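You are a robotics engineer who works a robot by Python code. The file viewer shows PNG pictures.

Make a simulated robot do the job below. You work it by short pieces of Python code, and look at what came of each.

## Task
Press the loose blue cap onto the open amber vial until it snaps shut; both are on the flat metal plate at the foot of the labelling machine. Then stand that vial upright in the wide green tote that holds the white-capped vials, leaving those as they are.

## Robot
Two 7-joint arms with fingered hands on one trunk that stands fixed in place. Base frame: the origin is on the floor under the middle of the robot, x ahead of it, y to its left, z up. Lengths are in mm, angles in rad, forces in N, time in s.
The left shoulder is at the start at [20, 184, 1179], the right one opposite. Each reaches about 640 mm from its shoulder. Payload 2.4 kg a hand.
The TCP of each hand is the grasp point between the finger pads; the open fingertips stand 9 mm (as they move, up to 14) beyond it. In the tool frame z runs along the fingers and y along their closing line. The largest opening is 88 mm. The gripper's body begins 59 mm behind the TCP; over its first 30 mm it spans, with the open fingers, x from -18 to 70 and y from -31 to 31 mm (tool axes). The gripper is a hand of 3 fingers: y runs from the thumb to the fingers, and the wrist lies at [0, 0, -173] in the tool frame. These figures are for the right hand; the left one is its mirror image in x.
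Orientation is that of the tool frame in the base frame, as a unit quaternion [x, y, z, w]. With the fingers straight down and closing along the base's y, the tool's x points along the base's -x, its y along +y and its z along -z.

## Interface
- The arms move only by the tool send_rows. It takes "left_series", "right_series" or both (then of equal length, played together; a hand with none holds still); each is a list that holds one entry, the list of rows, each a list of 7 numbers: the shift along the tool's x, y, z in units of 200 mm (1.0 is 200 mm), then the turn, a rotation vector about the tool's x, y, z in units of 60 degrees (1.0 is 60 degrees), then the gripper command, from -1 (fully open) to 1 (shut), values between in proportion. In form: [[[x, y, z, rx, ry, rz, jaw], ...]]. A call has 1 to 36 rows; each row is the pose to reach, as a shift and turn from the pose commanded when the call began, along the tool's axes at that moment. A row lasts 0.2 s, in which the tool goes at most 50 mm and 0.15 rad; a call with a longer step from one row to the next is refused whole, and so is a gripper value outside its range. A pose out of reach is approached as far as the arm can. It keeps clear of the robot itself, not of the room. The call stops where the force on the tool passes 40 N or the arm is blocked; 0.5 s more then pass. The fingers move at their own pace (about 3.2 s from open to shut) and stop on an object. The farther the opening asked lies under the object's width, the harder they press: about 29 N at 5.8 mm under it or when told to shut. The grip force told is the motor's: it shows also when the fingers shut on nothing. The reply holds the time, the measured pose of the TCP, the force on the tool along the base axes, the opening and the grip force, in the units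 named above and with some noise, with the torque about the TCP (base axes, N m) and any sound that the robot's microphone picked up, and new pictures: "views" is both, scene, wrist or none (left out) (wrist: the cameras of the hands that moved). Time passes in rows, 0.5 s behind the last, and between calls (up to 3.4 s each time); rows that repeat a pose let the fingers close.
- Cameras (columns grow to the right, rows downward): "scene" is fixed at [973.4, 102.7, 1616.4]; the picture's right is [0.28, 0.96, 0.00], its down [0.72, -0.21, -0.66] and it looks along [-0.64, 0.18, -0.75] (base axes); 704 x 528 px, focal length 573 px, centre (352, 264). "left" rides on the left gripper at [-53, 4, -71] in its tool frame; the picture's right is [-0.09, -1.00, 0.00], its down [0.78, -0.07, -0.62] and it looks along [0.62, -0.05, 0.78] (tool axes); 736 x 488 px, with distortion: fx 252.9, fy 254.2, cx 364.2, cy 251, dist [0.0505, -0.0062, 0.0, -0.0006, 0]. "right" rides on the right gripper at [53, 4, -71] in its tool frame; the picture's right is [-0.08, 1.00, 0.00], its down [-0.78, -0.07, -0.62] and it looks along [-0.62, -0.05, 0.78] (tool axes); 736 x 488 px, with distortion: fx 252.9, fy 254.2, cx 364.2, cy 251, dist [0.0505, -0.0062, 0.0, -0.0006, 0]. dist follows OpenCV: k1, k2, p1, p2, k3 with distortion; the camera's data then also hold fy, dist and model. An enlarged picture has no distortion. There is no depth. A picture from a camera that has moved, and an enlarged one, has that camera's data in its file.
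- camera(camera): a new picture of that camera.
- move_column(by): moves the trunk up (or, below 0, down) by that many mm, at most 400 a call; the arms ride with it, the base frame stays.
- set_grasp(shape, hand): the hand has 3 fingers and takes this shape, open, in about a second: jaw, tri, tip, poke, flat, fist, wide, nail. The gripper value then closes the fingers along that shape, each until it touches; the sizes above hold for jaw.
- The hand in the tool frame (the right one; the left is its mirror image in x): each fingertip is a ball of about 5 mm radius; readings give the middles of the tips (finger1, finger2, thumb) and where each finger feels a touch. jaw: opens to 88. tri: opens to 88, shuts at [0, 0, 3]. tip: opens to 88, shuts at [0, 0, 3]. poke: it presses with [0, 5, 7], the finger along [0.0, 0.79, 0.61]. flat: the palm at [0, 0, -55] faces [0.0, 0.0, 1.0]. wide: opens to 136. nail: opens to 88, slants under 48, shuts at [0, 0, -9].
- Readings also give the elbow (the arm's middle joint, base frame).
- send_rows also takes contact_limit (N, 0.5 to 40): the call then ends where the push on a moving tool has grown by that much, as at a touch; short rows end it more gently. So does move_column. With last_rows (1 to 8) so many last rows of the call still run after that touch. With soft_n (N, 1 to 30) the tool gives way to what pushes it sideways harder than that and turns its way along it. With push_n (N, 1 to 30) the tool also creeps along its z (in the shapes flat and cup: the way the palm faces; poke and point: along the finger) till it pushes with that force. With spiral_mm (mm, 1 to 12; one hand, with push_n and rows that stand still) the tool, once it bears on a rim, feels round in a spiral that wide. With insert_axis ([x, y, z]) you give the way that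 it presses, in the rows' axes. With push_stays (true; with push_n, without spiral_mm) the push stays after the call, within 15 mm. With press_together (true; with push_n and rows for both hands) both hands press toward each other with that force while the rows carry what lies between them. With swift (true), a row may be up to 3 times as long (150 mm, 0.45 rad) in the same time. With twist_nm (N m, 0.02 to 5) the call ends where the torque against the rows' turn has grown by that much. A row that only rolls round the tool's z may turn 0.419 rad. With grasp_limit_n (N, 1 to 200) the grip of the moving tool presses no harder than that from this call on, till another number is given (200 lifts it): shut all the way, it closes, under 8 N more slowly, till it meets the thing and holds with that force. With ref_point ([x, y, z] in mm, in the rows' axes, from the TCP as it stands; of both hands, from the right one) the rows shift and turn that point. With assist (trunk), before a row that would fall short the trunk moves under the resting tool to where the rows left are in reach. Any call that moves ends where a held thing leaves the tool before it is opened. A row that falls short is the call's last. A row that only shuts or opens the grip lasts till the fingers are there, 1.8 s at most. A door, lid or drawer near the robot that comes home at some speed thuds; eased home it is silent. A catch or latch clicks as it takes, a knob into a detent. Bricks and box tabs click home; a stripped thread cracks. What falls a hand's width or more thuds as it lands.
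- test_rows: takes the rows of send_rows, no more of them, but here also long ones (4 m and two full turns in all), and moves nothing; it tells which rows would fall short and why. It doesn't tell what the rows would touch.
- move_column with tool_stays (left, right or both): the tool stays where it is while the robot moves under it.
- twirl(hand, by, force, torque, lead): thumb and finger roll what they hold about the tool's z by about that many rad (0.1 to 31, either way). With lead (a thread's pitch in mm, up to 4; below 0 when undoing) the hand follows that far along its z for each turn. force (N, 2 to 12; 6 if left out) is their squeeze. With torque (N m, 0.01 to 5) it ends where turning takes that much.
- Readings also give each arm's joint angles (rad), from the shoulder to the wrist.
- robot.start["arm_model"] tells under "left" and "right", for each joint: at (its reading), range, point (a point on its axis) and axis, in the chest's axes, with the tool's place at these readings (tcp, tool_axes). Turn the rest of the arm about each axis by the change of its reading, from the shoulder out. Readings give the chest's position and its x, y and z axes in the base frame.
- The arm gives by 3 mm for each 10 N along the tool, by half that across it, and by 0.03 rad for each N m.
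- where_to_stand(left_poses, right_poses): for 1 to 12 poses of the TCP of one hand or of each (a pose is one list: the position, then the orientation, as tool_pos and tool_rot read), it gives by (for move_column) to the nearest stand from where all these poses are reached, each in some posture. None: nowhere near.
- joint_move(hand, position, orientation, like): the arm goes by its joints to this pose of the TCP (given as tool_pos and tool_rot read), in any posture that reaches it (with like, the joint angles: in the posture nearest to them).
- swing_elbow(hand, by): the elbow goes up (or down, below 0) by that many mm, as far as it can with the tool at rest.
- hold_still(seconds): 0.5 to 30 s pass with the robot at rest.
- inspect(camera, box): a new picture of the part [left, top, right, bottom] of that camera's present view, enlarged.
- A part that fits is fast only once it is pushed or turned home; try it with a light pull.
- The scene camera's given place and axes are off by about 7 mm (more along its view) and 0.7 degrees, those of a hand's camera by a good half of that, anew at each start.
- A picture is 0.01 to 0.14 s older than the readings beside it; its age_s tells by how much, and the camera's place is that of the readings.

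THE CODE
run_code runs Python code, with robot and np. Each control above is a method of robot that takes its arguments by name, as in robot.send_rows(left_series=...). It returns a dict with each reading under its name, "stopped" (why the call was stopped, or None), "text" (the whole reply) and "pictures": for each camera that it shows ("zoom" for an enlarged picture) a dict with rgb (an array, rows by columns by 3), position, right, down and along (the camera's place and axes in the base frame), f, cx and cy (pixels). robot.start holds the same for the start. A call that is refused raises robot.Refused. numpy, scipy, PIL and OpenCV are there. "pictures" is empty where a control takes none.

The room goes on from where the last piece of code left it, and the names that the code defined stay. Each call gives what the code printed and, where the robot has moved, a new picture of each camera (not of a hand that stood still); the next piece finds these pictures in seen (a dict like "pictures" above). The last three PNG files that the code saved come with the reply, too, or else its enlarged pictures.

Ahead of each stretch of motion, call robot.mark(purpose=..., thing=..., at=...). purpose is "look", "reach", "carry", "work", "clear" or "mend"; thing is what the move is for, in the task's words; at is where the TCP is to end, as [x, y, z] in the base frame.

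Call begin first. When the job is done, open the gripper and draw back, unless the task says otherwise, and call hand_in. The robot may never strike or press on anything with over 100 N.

Request:
begin()

```text
The code runs in /workdir/runs/start0.
time: 0.0
left_tool_pos: [24.8, 465.0, 1063.4]
left_tool_rot: [0.0, 1.0, -0.001, 0.0]
left_force: [-0.1, 0.2, 0.2]
left_wrist_torque: [-0.01, -0.02, 0.02]
left_gripper_width: 87.9
left_finger_force: 0.0
left_shape: jaw
left_fingertips: [[-8.6, 49.1, 3.1], [7.4, 48.5, 2.9], [-0.5, -49.4, 3.1]]
left_joint angles: [2.496, 0.436, -1.702, 2.03, 0.874, -0.988, -0.737]
left_elbow: [145.1, 310.0, 1345.6]
right_tool_pos: [326.0, 8.0, 1094.0]
right_tool_rot: [0.001, 1.0, 0.0, 0.0]
right_force: [0.1, -0.4, -0.5]
right_wrist_torque: [-0.01, 0.01, 0.03]
right_gripper_width: 87.9
right_finger_force: 0.1
right_shape: jaw
right_fingertips: [[8.6, 48.4, 4.3], [-8.1, 49.2, 4.2], [-0.7, -50.2, 2.5]]
right_joint angles: [2.419, -0.059, 0.803, 1.506, -0.52, -1.112, -0.639]
right_elbow: [192.7, -150.3, 1345.5]
trunk travel left (down, up): [-392.0, 438.0]
chest position: [0.1, 1.4, 1179.3]
chest axes: [[1.0, 0.0004, -0.0002], [-0.0004, 1.0, -0.0002], [0.0002, 0.0002, 1.0]]
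at 0 s; pictures: scene, right, left
```

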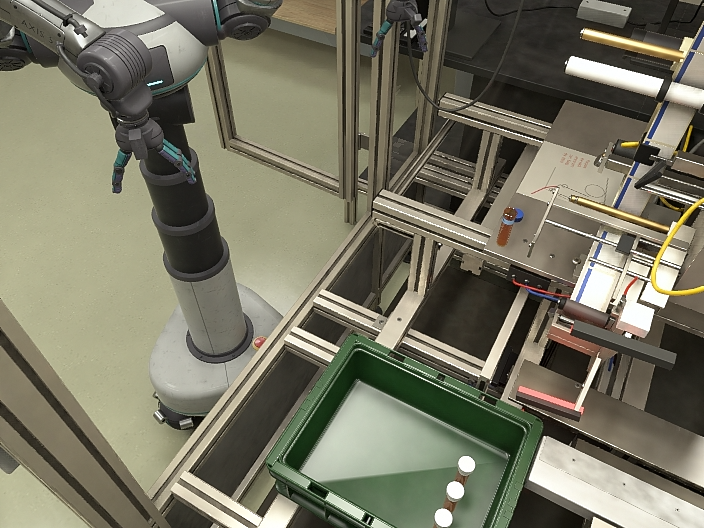

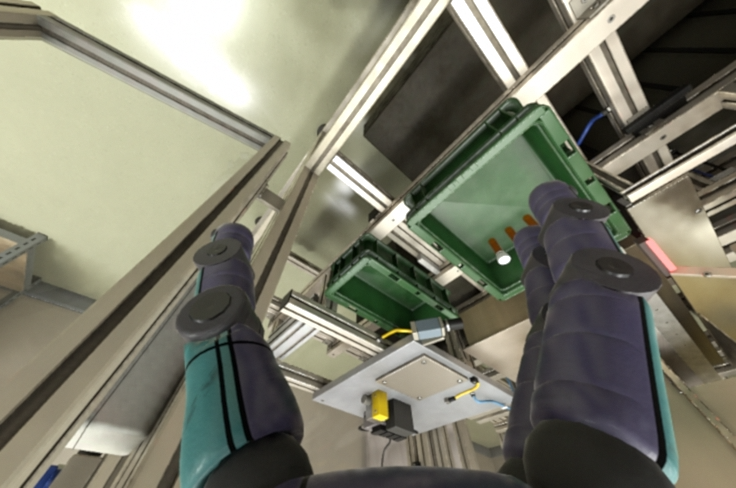

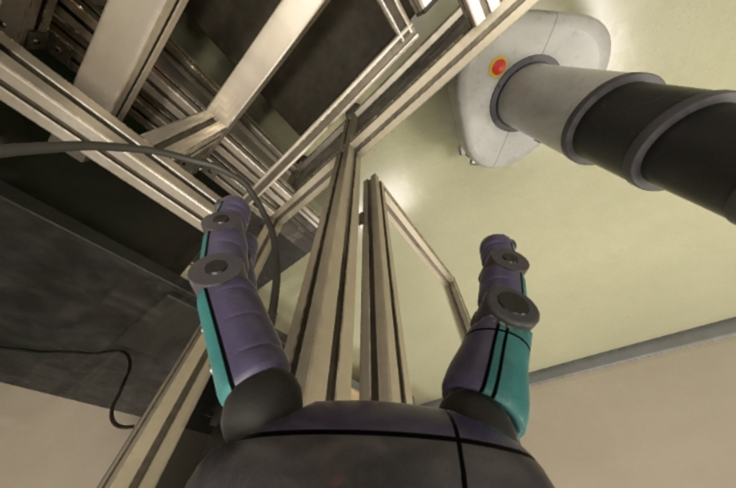

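```python
from PIL import Image
import json
print(robot.start.keys())
print(robot.start['arm_model'])
for k,v in robot.start['pictures'].items():
    print(k,{a:b for a,b in v.items() if a!='rgb'})
z=robot.inspect(camera='scene',box=[470,185,560,260])
print({a:b for a,b in z['pictures']['zoom'].items() if a!='rgb'}, z['pictures']['zoom']['rgb'].shape)
Z1=z['pictures']['zoom']
Image.fromarray(Z1['rgb']).save('z1.png')
z=robot.inspect(camera='scene',box=[400,90,704,330]);Z2=z['pictures']['zoom']
Image.fromarray(Z2['rgb']).save('z2.png')
z=robot.inspect(camera='scene',box=[260,310,560,528]);Z3=z['pictures']['zoom']
Image.fromarray(Z3['rgb']).save('z3.png')
```

```text
dict_keys(['stopped', 'text', 'time', 'left_tool_pos', 'left_tool_rot', 'left_force', 'left_wrist_torque', 'left_gripper_width', 'left_finger_force', 'left_shape', 'left_fingertips', 'left_joint angles', 'left_elbow', 'right_tool_pos', 'right_tool_rot', 'right_force', 'right_wrist_torque', 'right_gripper_width', 'right_finger_force', 'right_shape', 'right_fingertips', 'right_joint angles', 'right_elbow', 'trunk travel left (down, up)', 'chest position', 'chest axes', 'pictures', 'arm_model'])
{'left': {'at': [2.49582, 0.43703, -1.70135, 2.02929, 0.87493, -0.98768, -0.73723], 'range': [[-1.15192, 2.96706], [-0.40143, 2.56563], [-2.56563, 2.56563], [0.03491, 2.51327], [-2.86234, 2.86234], [-2.00713, 2.00713], [-3.00197, 3.00197]], 'point': [[19.8, 123.0, 0.3], [19.8, 184.1, 0.3], [58.9, 214.5, 52.2], [140.8, 308.9, 166.7], [109.8, 372.9, 141.8], [25.6, 465.8, 59.1], [25.6, 465.8, 4.1]], 'axis': [[0.0, -1.0, -0.0002], [-0.7988, -0.0001, 0.6016], [-0.5451, -0.4232, -0.7238], [-0.7588, -0.1181, 0.6405], [0.561, -0.6183, 0.5505], [0.7404, 0.6721, 0.0003], [-0.0002, -0.0003, 1.0]], 'slides': [False, False, False, False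, False, False, False], 'tcp': [25.7, 465.8, -114.0], 'tool_axes': [[-1.0, 0.0001, -0.0002], [0.0001, 1.0, 0.0003], [0.0002, 0.0003, -1.0]]}, 'right': {'at': [2.41833, -0.05969, 0.80215, 1.50552, -0.51941, -1.11212, -0.63879], 'range': [[-1.15192, 2.96706], [-0.40143, 2.56563], [-2.56563, 2.56563], [0.03491, 2.51327], [-2.86234, 2.86234], [-2.00713, 2.00713], [-3.00197, 3.00197]], 'point': [[19.8, -123.4, 0.2], [19.8, -184.5, 0.2], [67.2, -180.2, 53.9], [190.7, -151.5, 166.4], [244.9, -100.3, 155.5], [325.2, 7.8, 89.2], [325.3, 7.9, 34.2]], 'axis': [[0.0, -1.0, -0.0002], [0.7498, 0.0001, -0.6617], [0.6605, 0.0595, 0.7485], [-0.5664, 0.6938, 0.4447], [0.5349, 0.72, -0.4421], [0.8029, -0.5961, 0.0006], [0.001, 0.0003, -1.0]], 'slides': [False, False, False, False, False, False, False], 'tcp': [325.4, 7.9, -83.9], 'tool_axes': [[-1.0, -0.0001, -0.001], [-0.0001, 1.0, 0.0003], [0.001, 0.0003, -1.0]]}}
scene {'position': array([ 973.4,  102.7, 1616.4]), 'right': array([0.2771, 0.9608, 0.    ]), 'down': array([ 0.7189, -0.2073, -0.6635]), 'along': array([-0.6375,  0.1839, -0.7482]), 'f': 573.0, 'cx': 352.0, 'cy': 264.0, 'age_s': 0.076}
right {'position': array([ 270.9,   13.1, 1167.2]), 'right': array([ 8.430e-02,  9.964e-01, -1.000e-04]), 'down': array([ 0.7808, -0.0659,  0.6212]), 'along': array([ 0.619 , -0.0524, -0.7836]), 'f': 252.9, 'cx': 364.2, 'cy': 251.0, 'fy': 254.2, 'dist': array([ 0.0505, -0.0062,  0.    , -0.0006,  0.    ]), 'model': 'radial', 'age_s': 0.035}
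left {'position': array([  78.1,  470.9, 1135.1]), 'right': array([ 0.0856, -0.9964,  0.001 ]), 'down': array([-0.7803, -0.0665,  0.6218]), 'along': array([-0.6195, -0.054 , -0.7832]), 'f': 252.9, 'cx': 364.2, 'cy': 251.0, 'fy': 254.2, 'dist': array([ 0.0505, -0.0062,  0.    , -0.0006,  0.    ]), 'model': 'radial', 'age_s': 0.017}
{'position': array([ 973.4,  102.7, 1616.4]), 'right': array([0.2771, 0.9608, 0.    ]), 'down': array([ 0.7189, -0.2073, -0.6635]), 'along': array([-0.6375,  0.1839, -0.7482]), 'f': 4033.7, 'cx': -795.5, 'cy': 556.2, 'age_s': 0.076} (528, 704, 3)
at 0 s; pictures: z1.png, z2.png, z3.png
```

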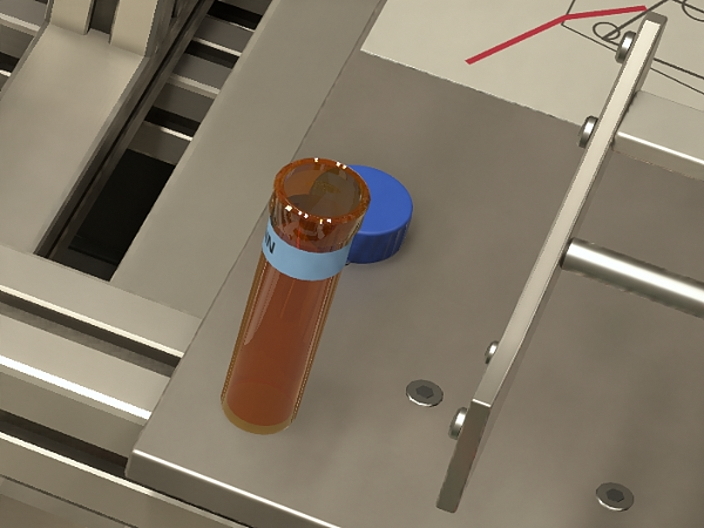

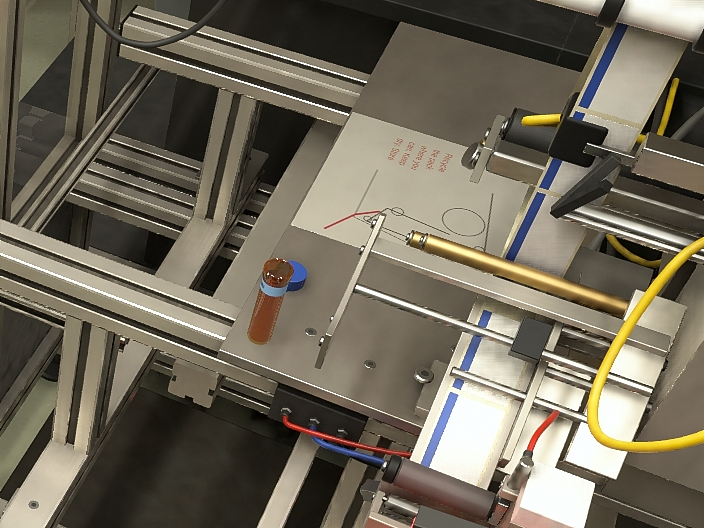

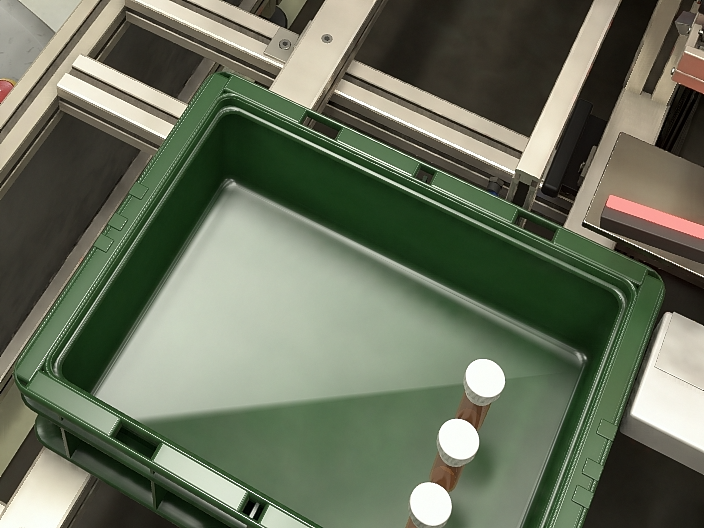

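```python
import cv2
from scipy.spatial.transform import Rotation as Rot
def ray(P,u,v):
    if 'dist' in P and P.get('dist') is not None and np.any(P['dist']):
        K=np.array([[P['f'],0,P['cx']],[0,P.get('fy',P['f']),P['cy']],[0,0,1]])
        x,y=cv2.undistortPoints(np.array([[[u,v]]],float),K,np.array(P['dist'],float))[0,0]
    else:
        x=(u-P['cx'])/P['f'];y=(v-P['cy'])/P.get('fy',P['f'])
    d=np.array(P['along'])+x*np.array(P['right'])+y*np.array(P['down'])
    return np.array(P['position'],float),d/np.linalg.norm(d)
def onz(P,u,v,z):
    o,d=ray(P,u,v);return o+d*(z-o[2])/d[2]
def tri(*obs):
    A=np.zeros((3,3));b=np.zeros(3);R=[]
    for P,u,v in obs:
        o,d=ray(P,u,v);M=np.eye(3)-np.outer(d,d);A+=M;b+=M@o;R.append((o,M))
    p=np.linalg.solve(A,b)
    return p,[round(float(np.linalg.norm(M@(p-o))),1) for o,M in R]
def proj(P,p):
    q=np.atleast_2d(np.array(p,float))-P['position']
    c=np.stack([q@P['right'],q@P['down'],q@P['along']],1)
    K=np.array([[P['f'],0,P['cx']],[0,P.get('fy',P['f']),P['cy']],[0,0,1]])
    d=np.array(P['dist'],float) if P.get('dist') is not None else np.zeros(5)
    return cv2.projectPoints(c,np.zeros(3),np.zeros(3),K,d)[0][:,0].squeeze()
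def zoom(cam,box,name=None):
    z=robot.inspect(camera=cam,box=box)['pictures']['zoom']
    if name: Image.fromarray(z['rgb']).save(name)
    return z
np.set_printoptions(precision=3,suppress=True)
S0=robot.start['pictures']
R1=zoom('right',[390,80,690,310],'r1.png')
R2=zoom('right',[520,0,736,200],'r2.png')
L1=zoom('left',[0,0,380,280],'l1.png')
print({a:b for a,b in R1.items() if a!='rgb'})
```

```text
{'position': array([ 270.9,   13.1, 1167.2]), 'right': array([ 0.084,  0.996, -0.   ]), 'down': array([ 0.781, -0.066,  0.621]), 'along': array([ 0.619, -0.052, -0.784]), 'f': 546.5, 'cx': 8.6, 'cy': 359.8, 'age_s': 0.035}
at 0 s; pictures: r1.png, r2.png, l1.png
```

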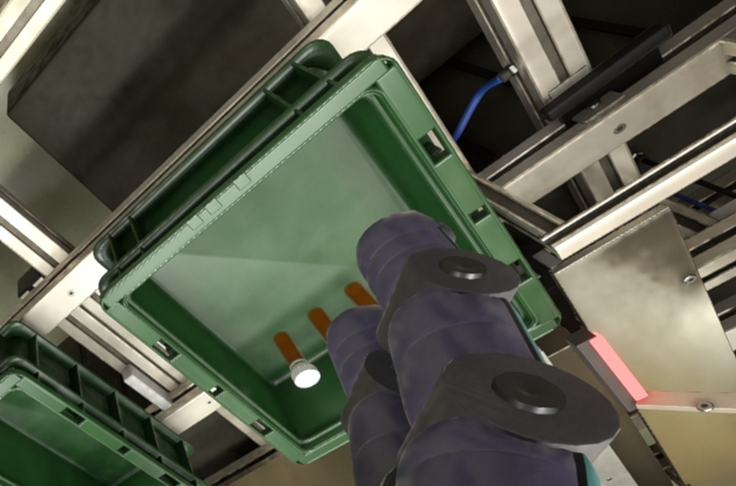

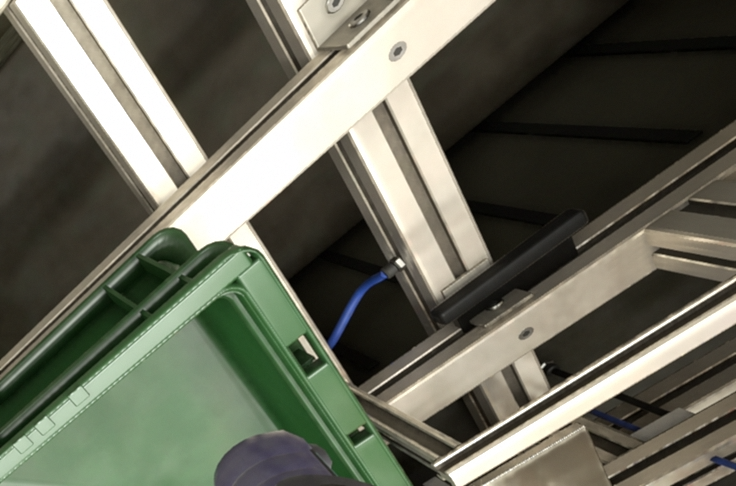

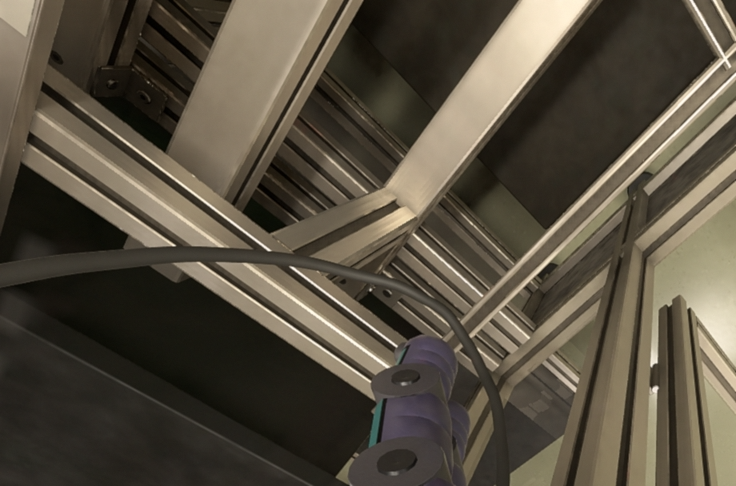

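```python
print('A',tri((Z3,222,73),(R1,388,56)))
print('B',tri((Z3,660,278),(R1,560,322)))
print('C',tri((Z3,18,382),(R1,103,302)))
print('screw',tri((Z3,327,39),(R2,398,50)))
print('cap3',tri((Z3,430,503),(R1,307,377)))
print('slot',tri((Z3,425,176),(R1,481,212)))
print('plate corner',tri((Z3,620,133),(R1,668,208)))
for z in [750,800,850,900,950]:
    b=onz(Z1,259,410,z); print(z,'vial base',b,'cap',onz(Z1,365,232,z), 'corner',onz(Z1,131,452,z))
    o,d=ray(Z1,322,190); t=np.dot(b[:2]-o[:2],d[:2])/np.dot(d[:2],d[:2]); print('   top',o+t*d, 'dia',97/Z1['f']*t)
```

```text
A (array([370.852, 284.162, 708.335]), [3.4, 3.4])
B (array([631.424, 539.392, 708.846]), [3.4, 3.4])
C (array([575.325,  78.554, 698.883]), [4.4, 4.4])
screw (array([282.792, 412.724, 590.139]), [3.3, 3.3])
cap3 (array([721.306, 329.141, 668.307]), [3.3, 3.3])
slot (array([504.226, 408.361, 706.66 ]), [4.0, 4.0])
plate corner (array([512.613, 568.198, 709.353]), [3.0, 3.0])
750 vial base [266.168 632.228 750.   ] cap [205.893 697.427 750.   ] corner [271.302 588.533 750.   ]
   top [266.274 632.369 839.277] dia 28.29528491326486
800 vial base [306.983 601.669 800.   ] cap [250.186 663.105 800.   ] corner [311.82  560.495 800.   ]
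   top [307.083 601.802 884.125] dia 26.6623621920469
850 vial base [347.797 571.11  850.   ] cap [294.479 628.783 850.   ] corner [352.338 532.458 850.   ]
   top [347.891 571.235 928.973] dia 25.029439470828937
900 vial base [388.612 540.551 900.   ] cap [338.772 594.462 900.   ] corner [392.856 504.42  900.   ]
   top [388.699 540.668 973.82 ] dia 23.396516749610974
950 vial base [429.426 509.991 950.   ] cap [383.065 560.14  950.   ] corner [433.374 476.383 950.   ]
   top [ 429.507  510.1   1018.668] dia 21.763594028393012
at 0 s; pictures: none, as the robot has not moved
```

```python
Z4=zoom('scene',[320,0,600,210],'z4.png')
Z5=zoom('scene',[500,0,704,200],'z5.png')
Z6=zoom('scene',[480,230,704,430],'z6.png')
```

```text
at 0 s; pictures: z4.png, z5.png, z6.png
```

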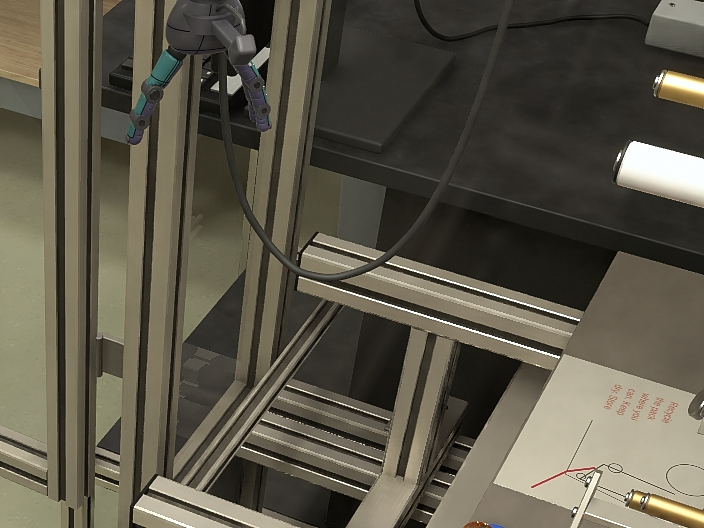

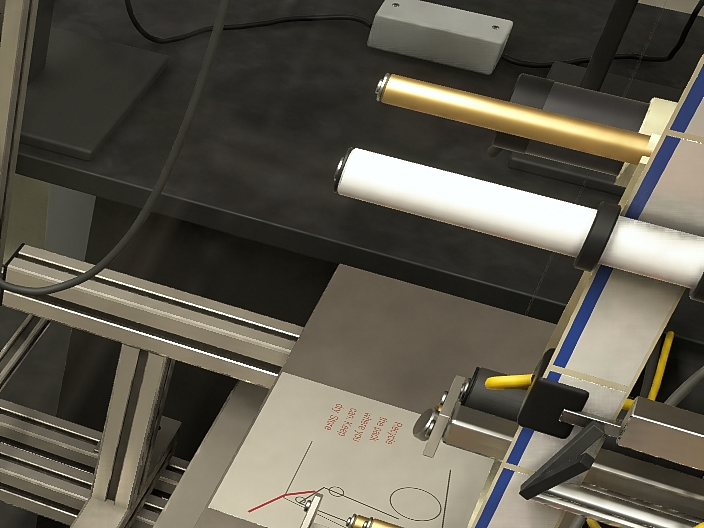

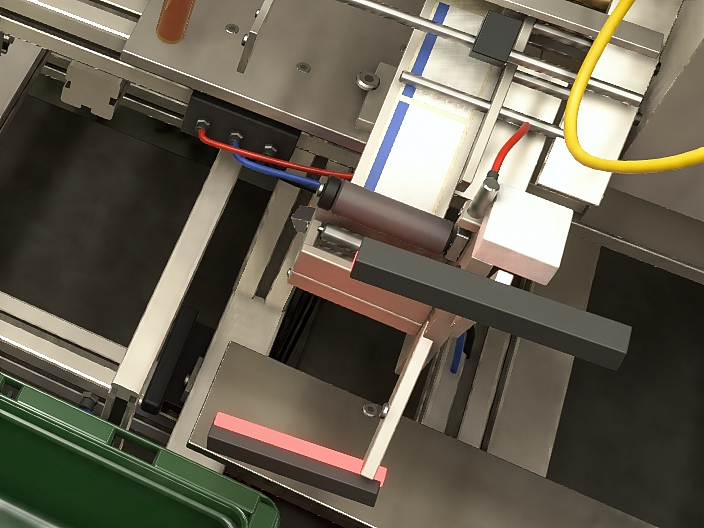

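```python
L2=zoom('left',[0,0,130,90],'l2.png')
L3=zoom('left',[0,0,736,488],'l3.png')
print({a:b for a,b in L2.items() if a!='rgb'})
Z7=zoom('scene',[430,80,590,200],'z7.png')
```

```text
{'position': array([  78.1,  470.9, 1135.1]), 'right': array([ 0.086, -0.996,  0.001]), 'down': array([-0.78 , -0.067,  0.622]), 'along': array([-0.62 , -0.054, -0.783]), 'f': 1430.6, 'cx': 1940.6, 'cy': 1324.5, 'age_s': 0.017}
at 0 s; pictures: l2.png, l3.png, z7.png
```

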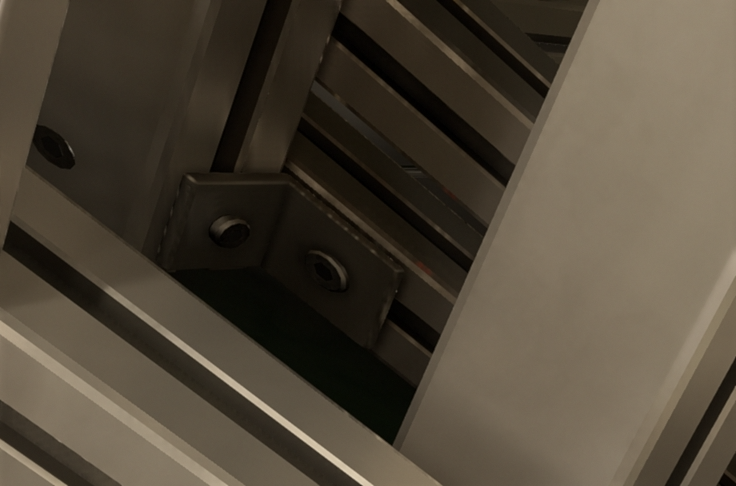

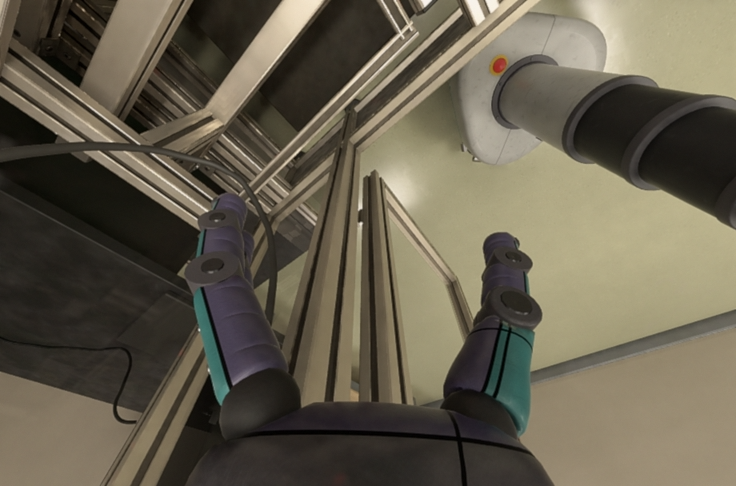

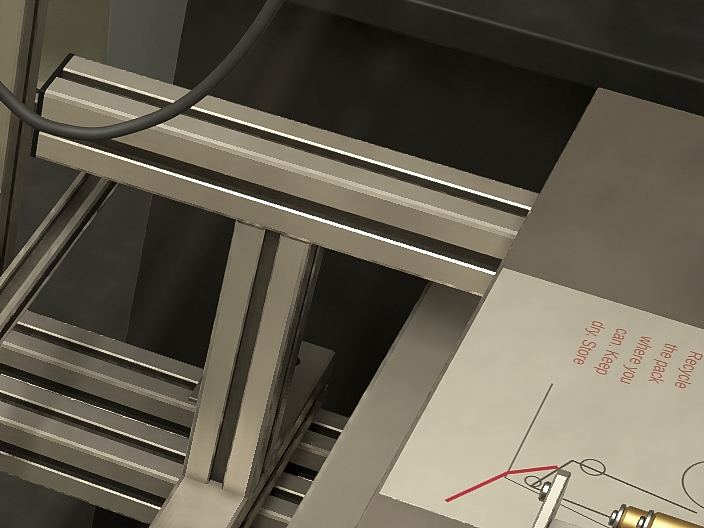

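```python
def plane(P,a,b):
    o,d1=ray(P,*a);_,d2=ray(P,*b);n=np.cross(d1,d2);return o,n/np.linalg.norm(n)
def hit(P,uv,pl):
    o,d=ray(P,*uv);return o+d*np.dot(pl[0]-o,pl[1])/np.dot(d,pl[1])
pl=plane(Z7,(600,88),(381,494))
for uv in [(37,0),(0,100),(66,0),(0,225)]: print(uv,hit(L1,uv,pl))
print('post base',tri((Z7,245,497),(L1,416,217)),tri((Z7,182,478),(L1,416,217)),tri((Z7,245,497),(L1,385,187)))
Lx=zoom('left',[0,0,60,120],'lx.png')
Ly=zoom('left',[150,80,450,400],'ly.png')
```

```text
(37, 0) [ 79.068 798.887 805.042]
(0, 100) [ 32.644 846.356 810.29 ]
(66, 0) [ 80.45  794.736 793.443]
(0, 225) [-44.596 919.758 795.713]
post base (array([-77.415, 767.987, 556.252]), [22.1, 22.1]) (array([-69.713, 733.119, 592.871]), [5.7, 5.7]) (array([-42.475, 760.922, 592.418]), [7.5, 7.5])
at 0 s; pictures: lx.png, ly.png
```

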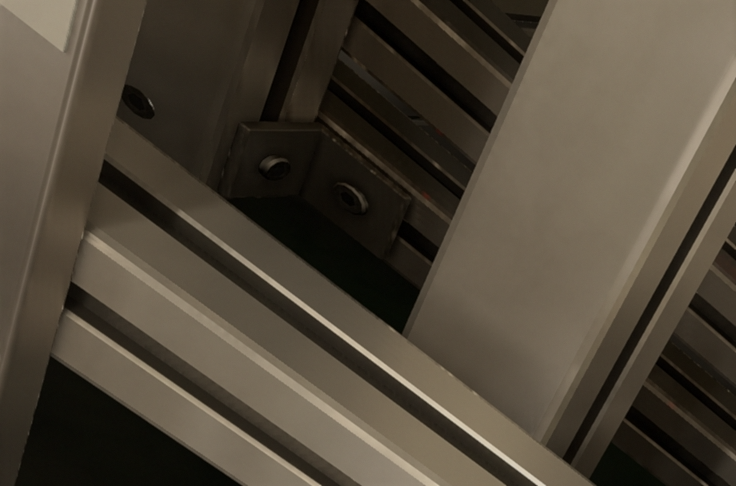

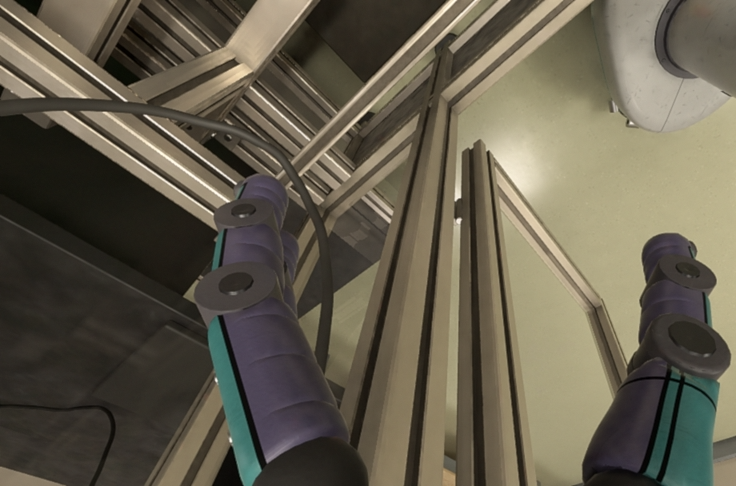

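```python
print('paper corner',tri((Z7,503,268),(Lx,66,51)))
print('hinge',tri((Z4,108,355),(Ly,458,210)))
S=S0['scene']
# scene-cam check with fingertips
def toolR(q): return Rot.from_quat(q).as_matrix()
for h in ['left','right']:
    Rm=toolR(robot.start[h+'_tool_rot']);p=np.array(robot.start[h+'_tool_pos'])
    tips=p+np.array(robot.start[h+'_fingertips'])@Rm.T
    print(h,tips,proj(S,tips), proj(Z4,tips))
zp=808
b=onz(Z1,259,410,zp);print('vial',b,'cap',onz(Z1,365,232,zp),'corner',onz(Z1,131,452,zp))
for uv in [(424,393),(615,496),(448,510)]: print(uv,onz(Z1,*uv,zp))
Z8=zoom('scene',[90,120,220,210],'z8.png')
Rm=toolR(robot.start['right_tool_rot']);p=np.array(robot.start['right_tool_pos']);print(proj(Z8,p+np.array(robot.start['right_fingertips'])@Rm.T))
Z9=zoom('scene',[355,0,455,70],'z9.png')
Rm=toolR(robot.start['left_tool_rot']);p=np.array(robot.start['left_tool_pos']);print(proj(Z9,p+np.array(robot.start['left_fingertips'])@Rm.T))
```

```text
paper corner (array([ 62.66 , 814.46 , 819.394]), [9.8, 9.8])
hinge (array([-158.413,  456.882,  744.842]), [0.9, 0.9])
left [[  33.4    514.094 1060.202]
 [  17.4    513.494 1060.403]
 [  25.3    415.594 1060.399]] [[422.791  58.124]
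 [419.544  53.991]
 [372.151  63.311]] [[258.478 146.199]
 [250.316 135.809]
 [131.164 159.241]]
right [[ 317.497   56.417 1089.7  ]
 [ 334.198   57.184 1089.8  ]
 [ 326.6    -42.201 1091.5  ]] [[190.717 183.815]
 [192.441 191.257]
 [117.587 200.197]] [[-324.987  462.205]
 [-320.653  480.915]
 [-508.847  503.391]]
vial [313.513 596.779 808.   ] cap [257.273 657.614 808.   ] corner [318.303 556.009 808.   ]
(424, 393) [320.262 643.718 808.   ]
(615, 496) [369.717 675.322 808.   ]
(448, 510) [361.795 629.336 808.   ]
[[545.423 365.886]
 [554.759 406.185]
 [149.409 454.597]]
[[477.24  409.31 ]
 [454.387 380.218]
 [120.759 445.829]]
at 0 s; pictures: z8.png, z9.png
```

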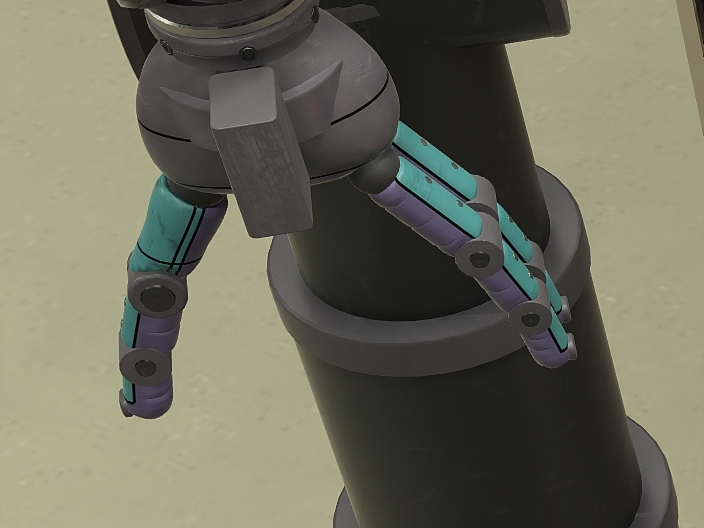

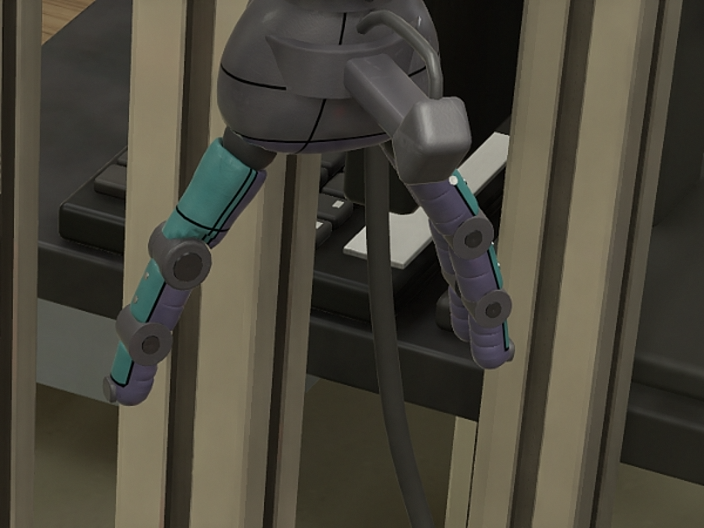

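```python
from scipy.optimize import least_squares
for P in [S,Z1,Z2,Z3,Z4,Z5,Z6,Z7,Z8,Z9]: P['cam']='scene'
for P in [S0['right'],R1,R2]: P['cam']='right'
for P in [S0['left'],L1,L2,L3,Lx,Ly]: P['cam']='left'
def zoom(cam,box,name=None):
    z=robot.inspect(camera=cam,box=[int(round(b)) for b in box])['pictures']['zoom']; z['cam']=cam
    if name: Image.fromarray(z['rgb']).save(name)
    return z
COR={c:np.zeros(6) for c in ['scene','left','right']}
def C(P,cor=None):
    c=(cor or COR)[P['cam']]
    M=np.stack([P['right'],P['down'],P['along']],1).astype(float)
    U,_,Vt=np.linalg.svd(M);M=U@Vt
    M2=M@Rot.from_rotvec(c[:3]).as_matrix()
    Q=dict(P);Q['position']=np.array(P['position'])+M@c[3:];Q['right'],Q['down'],Q['along']=M2.T
    return Q
def tipsw(r,h):
    return np.array(r[h+'_tool_pos'])+np.array(r[h+'_fingertips'])@toolR(r[h+'_tool_rot']).T
tl=tipsw(robot.start,'left');tr=tipsw(robot.start,'right')
KN=[(Z8,(552,352),tr[1],1.0),(Z8,(150,400),tr[2],1.0),(Z9,(491,352),tl[0],1.0),(Z9,(468,325),tl[1],1.0),(Z9,(133,390),tl[2],1.0)]
UN={'A':[(Z3,222,73),(R1,388,56)],'screw':[(Z3,327,39),(R2,398,50)],'cap3':[(Z3,430,503),(R1,307,377)],'slot':[(Z3,425,176),(R1,481,212)],
'pc':[(Z3,620,133),(R1,668,208)],'paper':[(Z7,503,268),(Lx,66,51)],'C':[(Z3,18,382),(R1,103,302)]}
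def BA(extra=None):
    global COR
    def res(x):
        cor={'scene':x[:6],'left':x[6:12],'right':x[12:18]}
        r=list(x[:6]/np.array([.009]*3+[5,5,8]))+list(x[6:12]/np.array([.005]*3+[3]*3))+list(x[12:18]/np.array([.005]*3+[3]*3))
        for P,uv,p,s in KN:
            o,d=ray(C(P,cor),*uv);e=(p-o)-d*np.dot(p-o,d);r+=list(e/s)
        for k,obs in UN.items():
            ob=[(C(P,cor),u,v) for P,u,v in obs];p,_=tri(*ob)
            for P,u,v in ob:
                o,d=ray(P,u,v);e=(p-o)-d*np.dot(p-o,d);r+=list(e/1.0)
        if extra: r+=extra(cor)
        return np.array(r)
    s=least_squares(res,np.concatenate([COR['scene'],COR['left'],COR['right']]),x_scale=np.array(([.01]*3+[5]*3)*3),diff_step=None)
    x=s.x;COR={'scene':x[:6],'left':x[6:12],'right':x[12:18]}
    print(COR,'cost',s.cost)
    for k,obs in UN.items(): print(k,tri(*[(C(P),u,v) for P,u,v in obs]))
BA()
for zp in [800,810,820]:
    b=onz(C(Z1),259,410,zp);print('vial',b,'cap',onz(C(Z1),365,232,zp),'corner',onz(C(Z1),131,452,zp))
```

```text
{'scene': array([-0.006, -0.   , -0.005, -0.787,  6.543,  4.44 ]), 'left': array([-0.   , -0.004, -0.004, -2.841,  1.982, -2.252]), 'right': array([-0.006, -0.009, -0.007, -5.235,  0.403,  6.518])} cost 13.802740046542525
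A (array([377.765, 280.105, 693.885]), [0.8, 0.8])
screw (array([288.456, 409.482, 572.113]), [0.2, 0.2])
cap3 (array([730.123, 324.264, 659.131]), [0.9, 0.9])
slot (array([511.87 , 404.473, 694.312]), [1.0, 1.0])
pc (array([519.612, 564.9  , 696.488]), [0.1, 0.1])
paper (array([ 62.461, 820.198, 810.238]), [0.5, 0.5])
C (array([584.522,  72.741, 689.426]), [0.0, 0.0])
vial [321.451 592.146 800.   ] cap [265.459 652.319 800.   ] corner [326.403 551.543 800.   ]
vial [329.532 586.078 810.   ] cap [274.233 645.507 810.   ] corner [334.424 545.978 810.   ]
vial [337.614 580.01  820.   ] cap [283.008 638.695 820.   ] corner [342.444 540.412 820.   ]
at 0 s; pictures: none, as the robot has not moved
```

```python
e1=onz(C(Z7),600,88,810);e0=onz(C(Z1),131,452,810)
a=(e1-e0)/np.linalg.norm(e1-e0); n=np.array([a[1],-a[0],0]);print(a,n)
def mc(p): return np.array([np.dot(p-e0,a),np.dot(p-e0,n),p[2]])
print('vial',mc(onz(C(Z1),259,410,810)),'cap',mc(onz(C(Z1),360,228,810)),'shoulder',mc(np.array([20,184,1179])),'hand',mc(np.array([25,465,1063])))
for nm,P,uv in [('white end',Z5,(341,172)),('brass end',Z5,(381,88)),('side top front',Z1,(480,405)),('side top back',Z1,(657,15)),('side bot',Z1,(448,510)),('knob',Z5,(424,427)),('cable top',Z4,(508,0)),('cable low',Z4,(320,277))]:
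    print(nm,[ (mc(onz(C(P),*uv,z))).round() for z in [830,880,950,1050,1150]])
# cable: rays of left cam against scene polyline
cab=[(222,60),(224,120),(233,175),(255,230),(285,265),(320,277),(365,268),(410,235),(445,185),(475,120),(495,55),(508,0)]
cab=np.array(cab,float);tt=np.linspace(0,len(cab)-1,200);cc=np.stack([np.interp(tt,range(len(cab)),cab[:,i]) for i in (0,1)],1)
for P,uv in [(L1,(0,277)),(L1,(200,253)),(L1,(400,288)),(L1,(480,365)),(Ly,(325,340))]:
    best=sorted([(tri((C(P),*uv),(C(Z4),*c))[1][0],i) for i,c in enumerate(cc)])[:1]
    for e,i in best: p=tri((C(P),*uv),(C(Z4),*cc[i]))[0];print('cable',p,mc(p),e)
print('near beam end',onz(C(S),378,195,798))
def pose_R(az,T):
    az=np.radians(az);T=np.radians(T);u=np.array([np.cos(az),np.sin(az),0]);zz=np.array([0,0,1.])
    z=u*np.sin(T)-zz*np.cos(T);y=np.cross(zz,u);x=np.cross(y,z);return np.stack([x,y,z],1)
def P7(p,R): return [float(v) for v in p]+[float(v) for v in Rot.from_matrix(R).as_quat()]
for T in [22,26,28,30,33]:
    r=robot.where_to_stand(left_poses=[P7([274,646,818],pose_R(61,T)),P7([274,646,910],pose_R(61,T)),P7([330,586,890],pose_R(55,T))])
    print(T,r['text'])
```

```text
[-0.706  0.708  0.   ] [0.708 0.706 0.   ]
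vial [ 31.839  24.864 810.   ] cap [113.839  25.938 810.   ] shoulder [ -34.121 -478.253 1179.   ] hand [ 161.25  -276.222 1063.   ]
white end [array([704., -40., 830.]), array([609., -29., 880.]), array([477., -12., 950.]), array([ 288.,   11., 1050.]), array([  99.,   34., 1150.])]
brass end [array([894., -49., 830.]), array([787., -37., 880.]), array([638., -20., 950.]), array([ 425.,    4., 1050.]), array([ 211.,   28., 1150.])]
side top front [array([ 42.,  78., 830.]), array([-10.,  82., 880.]), array([-82.,  88., 950.]), array([-186.,   96., 1050.]), array([-290.,  103., 1150.])]
side top back [array([220.,  76., 830.]), array([157.,  80., 880.]), array([ 68.,  85., 950.]), array([ -59.,   94., 1050.]), array([-186.,  102., 1150.])]
side bot [array([  2.,  83., 830.]), array([-48.,  86., 880.]), array([-117.,   91.,  950.]), array([-215.,   99., 1050.]), array([-314.,  106., 1150.])]
knob [array([343., 127., 830.]), array([272., 128., 880.]), array([172., 129., 950.]), array([  30.,  130., 1050.]), array([-113.,  132., 1150.])]
cable top [array([1013., -261.,  830.]), array([ 899., -235.,  880.]), array([ 739., -199.,  950.]), array([ 510., -148., 1050.]), array([ 282.,  -96., 1150.])]
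cable low [array([ 362., -231.,  830.]), array([ 290., -207.,  880.]), array([ 188., -174.,  950.]), array([  43., -126., 1050.]), array([-102.,  -79., 1150.])]
cable [  0.441 702.828 977.397] [ 346.941 -125.611  977.397] 0.1
cable [ -7.07  682.303 918.903] [ 337.719 -145.426  918.903] 0.7
cable [-40.186 625.283 862.981] [ 320.75  -209.144  862.981] 0.1
cable [-78.427 576.243 883.078] [ 313.05  -270.852  883.078] 0.3
cable [-103.168  537.134  991.931] [ 302.844 -315.991  991.931] 0.2
near beam end [121.884 403.572 798.   ]
22 by: None
26 by: None
28 by: None
30 by: None
33 by: -200.0
at 0 s; pictures: scene
```

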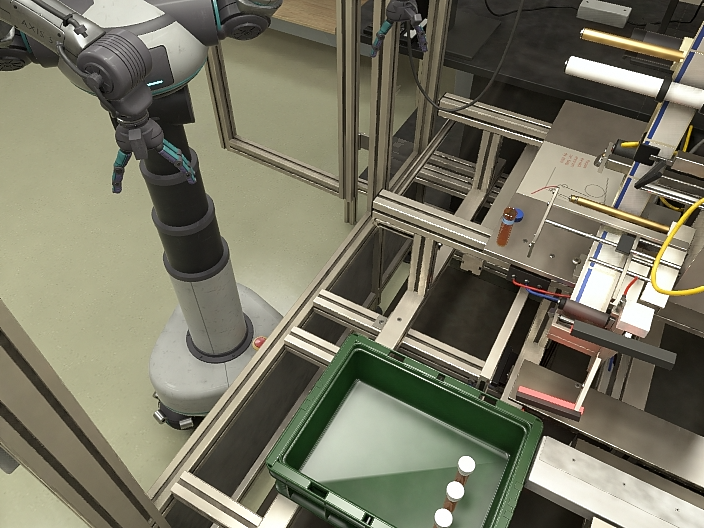

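```python
Za=zoom('scene',[492,200,532,230],'za.png')
Zb=zoom('scene',[478,202,542,250],'zb.png')
print(Za['f'],Zb['f'])
for T in [26,28,29,30,31,32]:
    r=robot.where_to_stand(left_poses=[P7([274,646,820],pose_R(61,T))])
    print(T,r['text'])
```

```text
9167.6 6302.7
26 by: None
28 by: None
29 by: None
30 by: None
31 by: -200.0
32 by: -200.0
at 0 s; pictures: scene, za.png, zb.png
```

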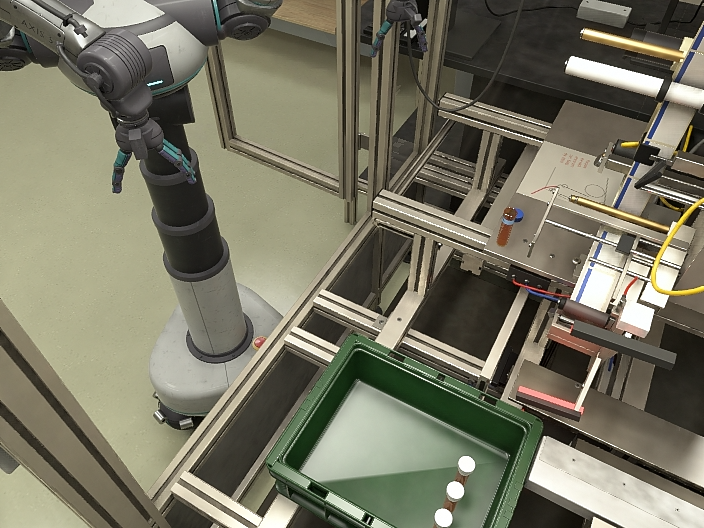

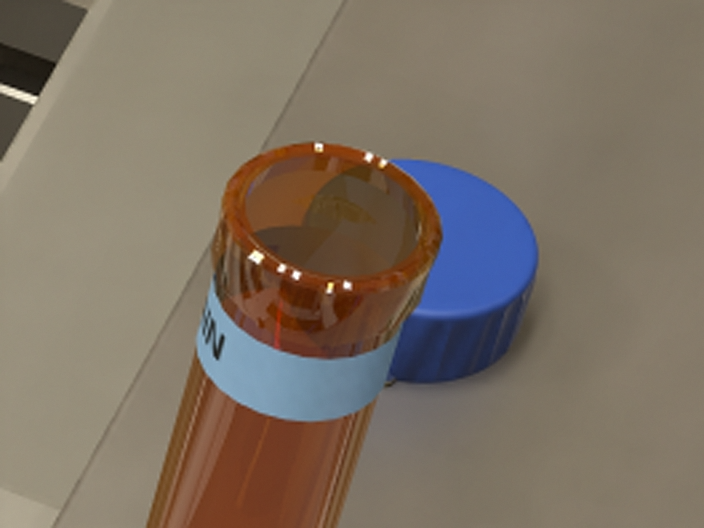

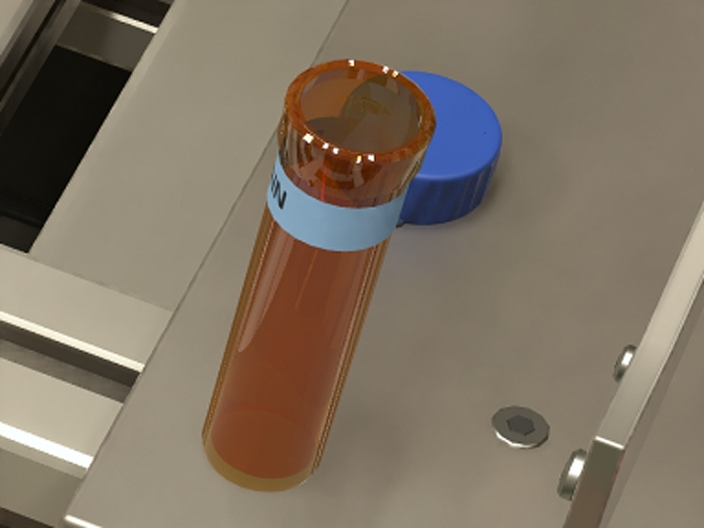

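```python
def circ_fit(P,pts,z):
    q=np.array([onz(P,u,v,z)[:2] for u,v in pts])
    s=least_squares(lambda x:np.linalg.norm(q-x[:2],axis=1)-x[2],[*q.mean(0),12]);return s.x,np.std(s.fun)
capTopS=[(400,159),(440,163),(480,178),(515,206),(535,240),(535,272),(512,299),(470,313),(430,314),(305,222),(322,186),(355,166)]
capBotS=[(400,380),(430,382),(465,376),(495,361),(511,341)]
vTopS=[(222,205),(240,167),(280,147),(320,142),(370,150),(412,175),(438,210),(440,245),(415,277),(370,292),(320,290),(270,272),(234,240)]
vBotS=[(203,445),(212,468),(238,487),(268,492),(298,485),(315,469)]
for h in [10,11,12,13]:
    c,e=circ_fit(C(Za),capTopS,810+h)
    q=np.array([onz(C(Za),u,v,810)[:2] for u,v in capBotS]);print(h,c,e,np.linalg.norm(q-c[:2],axis=1))
print('vbot',circ_fit(C(Zb),vBotS,810))
for h in [80,82,84,86]: print(h,circ_fit(C(Za),vTopS,810+h))
```

```text
10 [270.691 643.776  14.069] 0.15175931603397674 [15.515 15.492 15.213 14.864 14.354]
11 [271.584 643.089  14.051] 0.15156690801485068 [14.404 14.461 14.373 14.324 14.14 ]
12 [272.477 642.401  14.033] 0.15137449999572294 [13.295 13.444 13.574 13.854 14.014]
13 [273.37  641.713  14.015] 0.1511820919765722 [12.19  12.447 12.824 13.464 13.978]
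vbot (array([328.947, 585.912,   9.761]), np.float64(0.12063518584500509))
80 (array([327.534, 587.368,  12.366]), np.float64(0.1457067215757612))
82 (array([329.336, 586.016,  12.331]), np.float64(0.14530126942911523))
84 (array([331.138, 584.663,  12.297]), np.float64(0.1448958172824974))
86 (array([332.94 , 583.311,  12.263]), np.float64(0.14449036513590363))
at 0 s; pictures: none, as the robot has not moved
```

```python
from scipy.spatial.transform import Slerp
from scipy.interpolate import CubicSpline
def jaw(w): return float(np.clip(1-2*w/88,-1,1))
def cur(r): return np.array(r['left_tool_pos'],float),toolR(r['left_tool_rot'])
def mkrows(p0,R0,ps,Rs,js):
    return [[*map(float,R0.T@(np.array(p)-p0)/200),*map(float,Rot.from_matrix(R0.T@R).as_rotvec()/np.radians(60)),float(j)] for p,R,j in zip(ps,Rs,js)]
def ease(n):
    t=np.arange(1,n+1)/n;return t*t*(3-2*t)
def bez(ctrl,s):
    from math import comb
    ctrl=np.array(ctrl,float);m=len(ctrl)-1
    f=lambda t:sum(comb(m,i)*((1-t)**(m-i)*t**i)[:,None]*ctrl[i] for i in range(m+1))
    tt=np.linspace(0,1,400);q=f(tt);L=np.r_[0,np.cumsum(np.linalg.norm(np.diff(q,axis=0),axis=1))]
    return f(np.interp(s*L[-1],L,tt)) if L[-1]>1e-6 else f(s)
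def path(p0,R0,ctrl,R1,n,j0,j1):
    s=ease(n);ps=bez([p0]+list(ctrl),s)
    Rs=Slerp([0,1],Rot.from_matrix([R0,R1]))(np.clip(s,0,1)).as_matrix()
    return mkrows(p0,R0,ps,Rs,j0+(j1-j0)*s)
def show(r):
    print('\n'.join(l for l in r['text'].split('\n') if not l.startswith('right_') and not l.startswith('chest axes')))
robot.mark(purpose='reach',thing='blue cap',at=[272,643,817])
r=robot.set_grasp(shape='tip',hand='left');show(r)
p0,R0=cur(r)
rows=path(p0,R0,[[178,545,1095]],pose_R(61,32),12,-1,jaw(50))
t=robot.test_rows(left_series=[rows]);print(t['text'])
```

```text
time: 0.9
left_tool_pos: [25.0, 464.9, 1063.4]
left_tool_rot: [0.0, 1.0, -0.001, 0.0]
left_force: [-0.7, 0.0, -0.3]
left_wrist_torque: [0.01, 0.01, 0.0]
left_gripper_width: 87.9
left_finger_force: 0.2
left_shape: tip
left_fingertips: [[-8.6, 49.1, 3.1], [7.4, 48.5, 2.9], [-0.5, -49.4, 3.1]]
left_joint angles: [2.496, 0.436, -1.702, 2.03, 0.874, -0.988, -0.737]
left_elbow: [145.1, 310.0, 1345.6]
trunk travel left (down, up): [-392.0, 438.0]
chest position: [0.1, 1.4, 1179.3]
every row is in reach
left fingertips at the last pose, as now bent (base frame): [[140.0, 577.0, 1098.0], [134.0, 565.0, 1089.0], [223.0, 523.0, 1094.0]]
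at 1 s; pictures: scene
```

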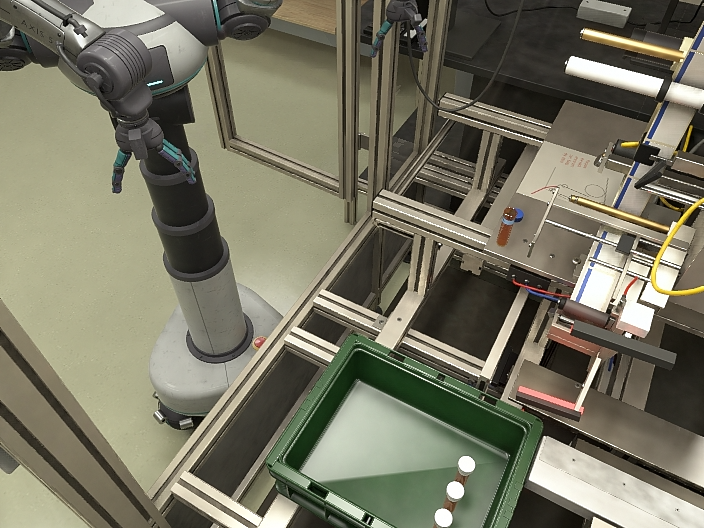

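```python
R1c=pose_R(61,32);p1c=np.array([178,545,1095.])
rows=path(p0,R0,[p1c],R1c,13,-1,jaw(44))
r=robot.send_rows(left_series=[rows]);show(r);rA=r
LA=zoom('left',[0,0,736,488])
print(proj(C(LA),[[272,643,822],[329,586,892]]))
```

```text
time: 4.0
left_tool_pos: [179.9, 547.0, 1095.4]
left_tool_rot: [-0.487, 0.828, 0.139, 0.241]
left_force: [0.7, -0.2, -0.2]
left_wrist_torque: [-0.02, 0.01, -0.05]
left_gripper_width: 41.8
left_finger_force: 0.0
left_shape: tip
left_fingertips: [[-8.5, 25.5, 2.7], [7.9, 26.0, 3.0], [0.7, -28.4, 1.7]]
left_joint angles: [2.325, 0.25, -1.44, 1.899, 1.517, -0.801, 0.337]
left_elbow: [189.1, 268.4, 1331.0]
left joints allow a turn about the tool's z of: [4.189, -2.618]
trunk travel left (down, up): [-392.0, 438.0]
chest position: [0.1, 1.3, 1179.0]
[[390.493 128.215]
 [468.648 133.409]]
at 4 s; pictures: scene, left, 037_zoom.png
```

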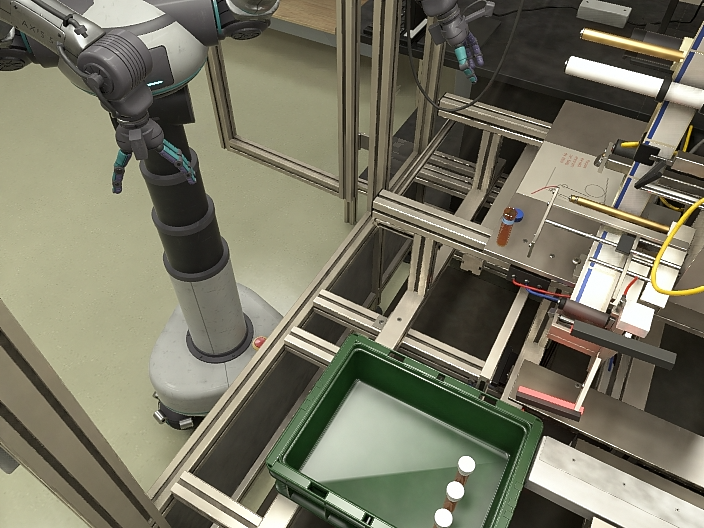

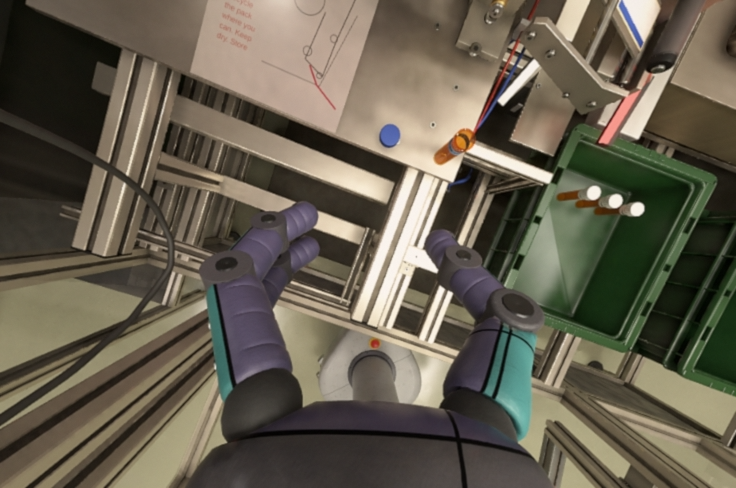

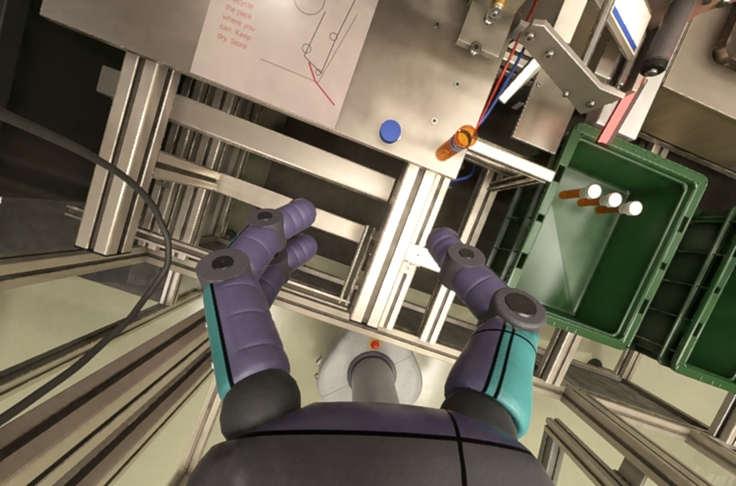

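```python
LA1=zoom('left',[320,70,490,183],'la1.png')
LA2=zoom('left',[480,110,736,380],'la2.png')
LA3=zoom('left',[545,170,655,240],'la3.png')
```

```text
at 4 s; pictures: la1.png, la2.png, la3.png
```

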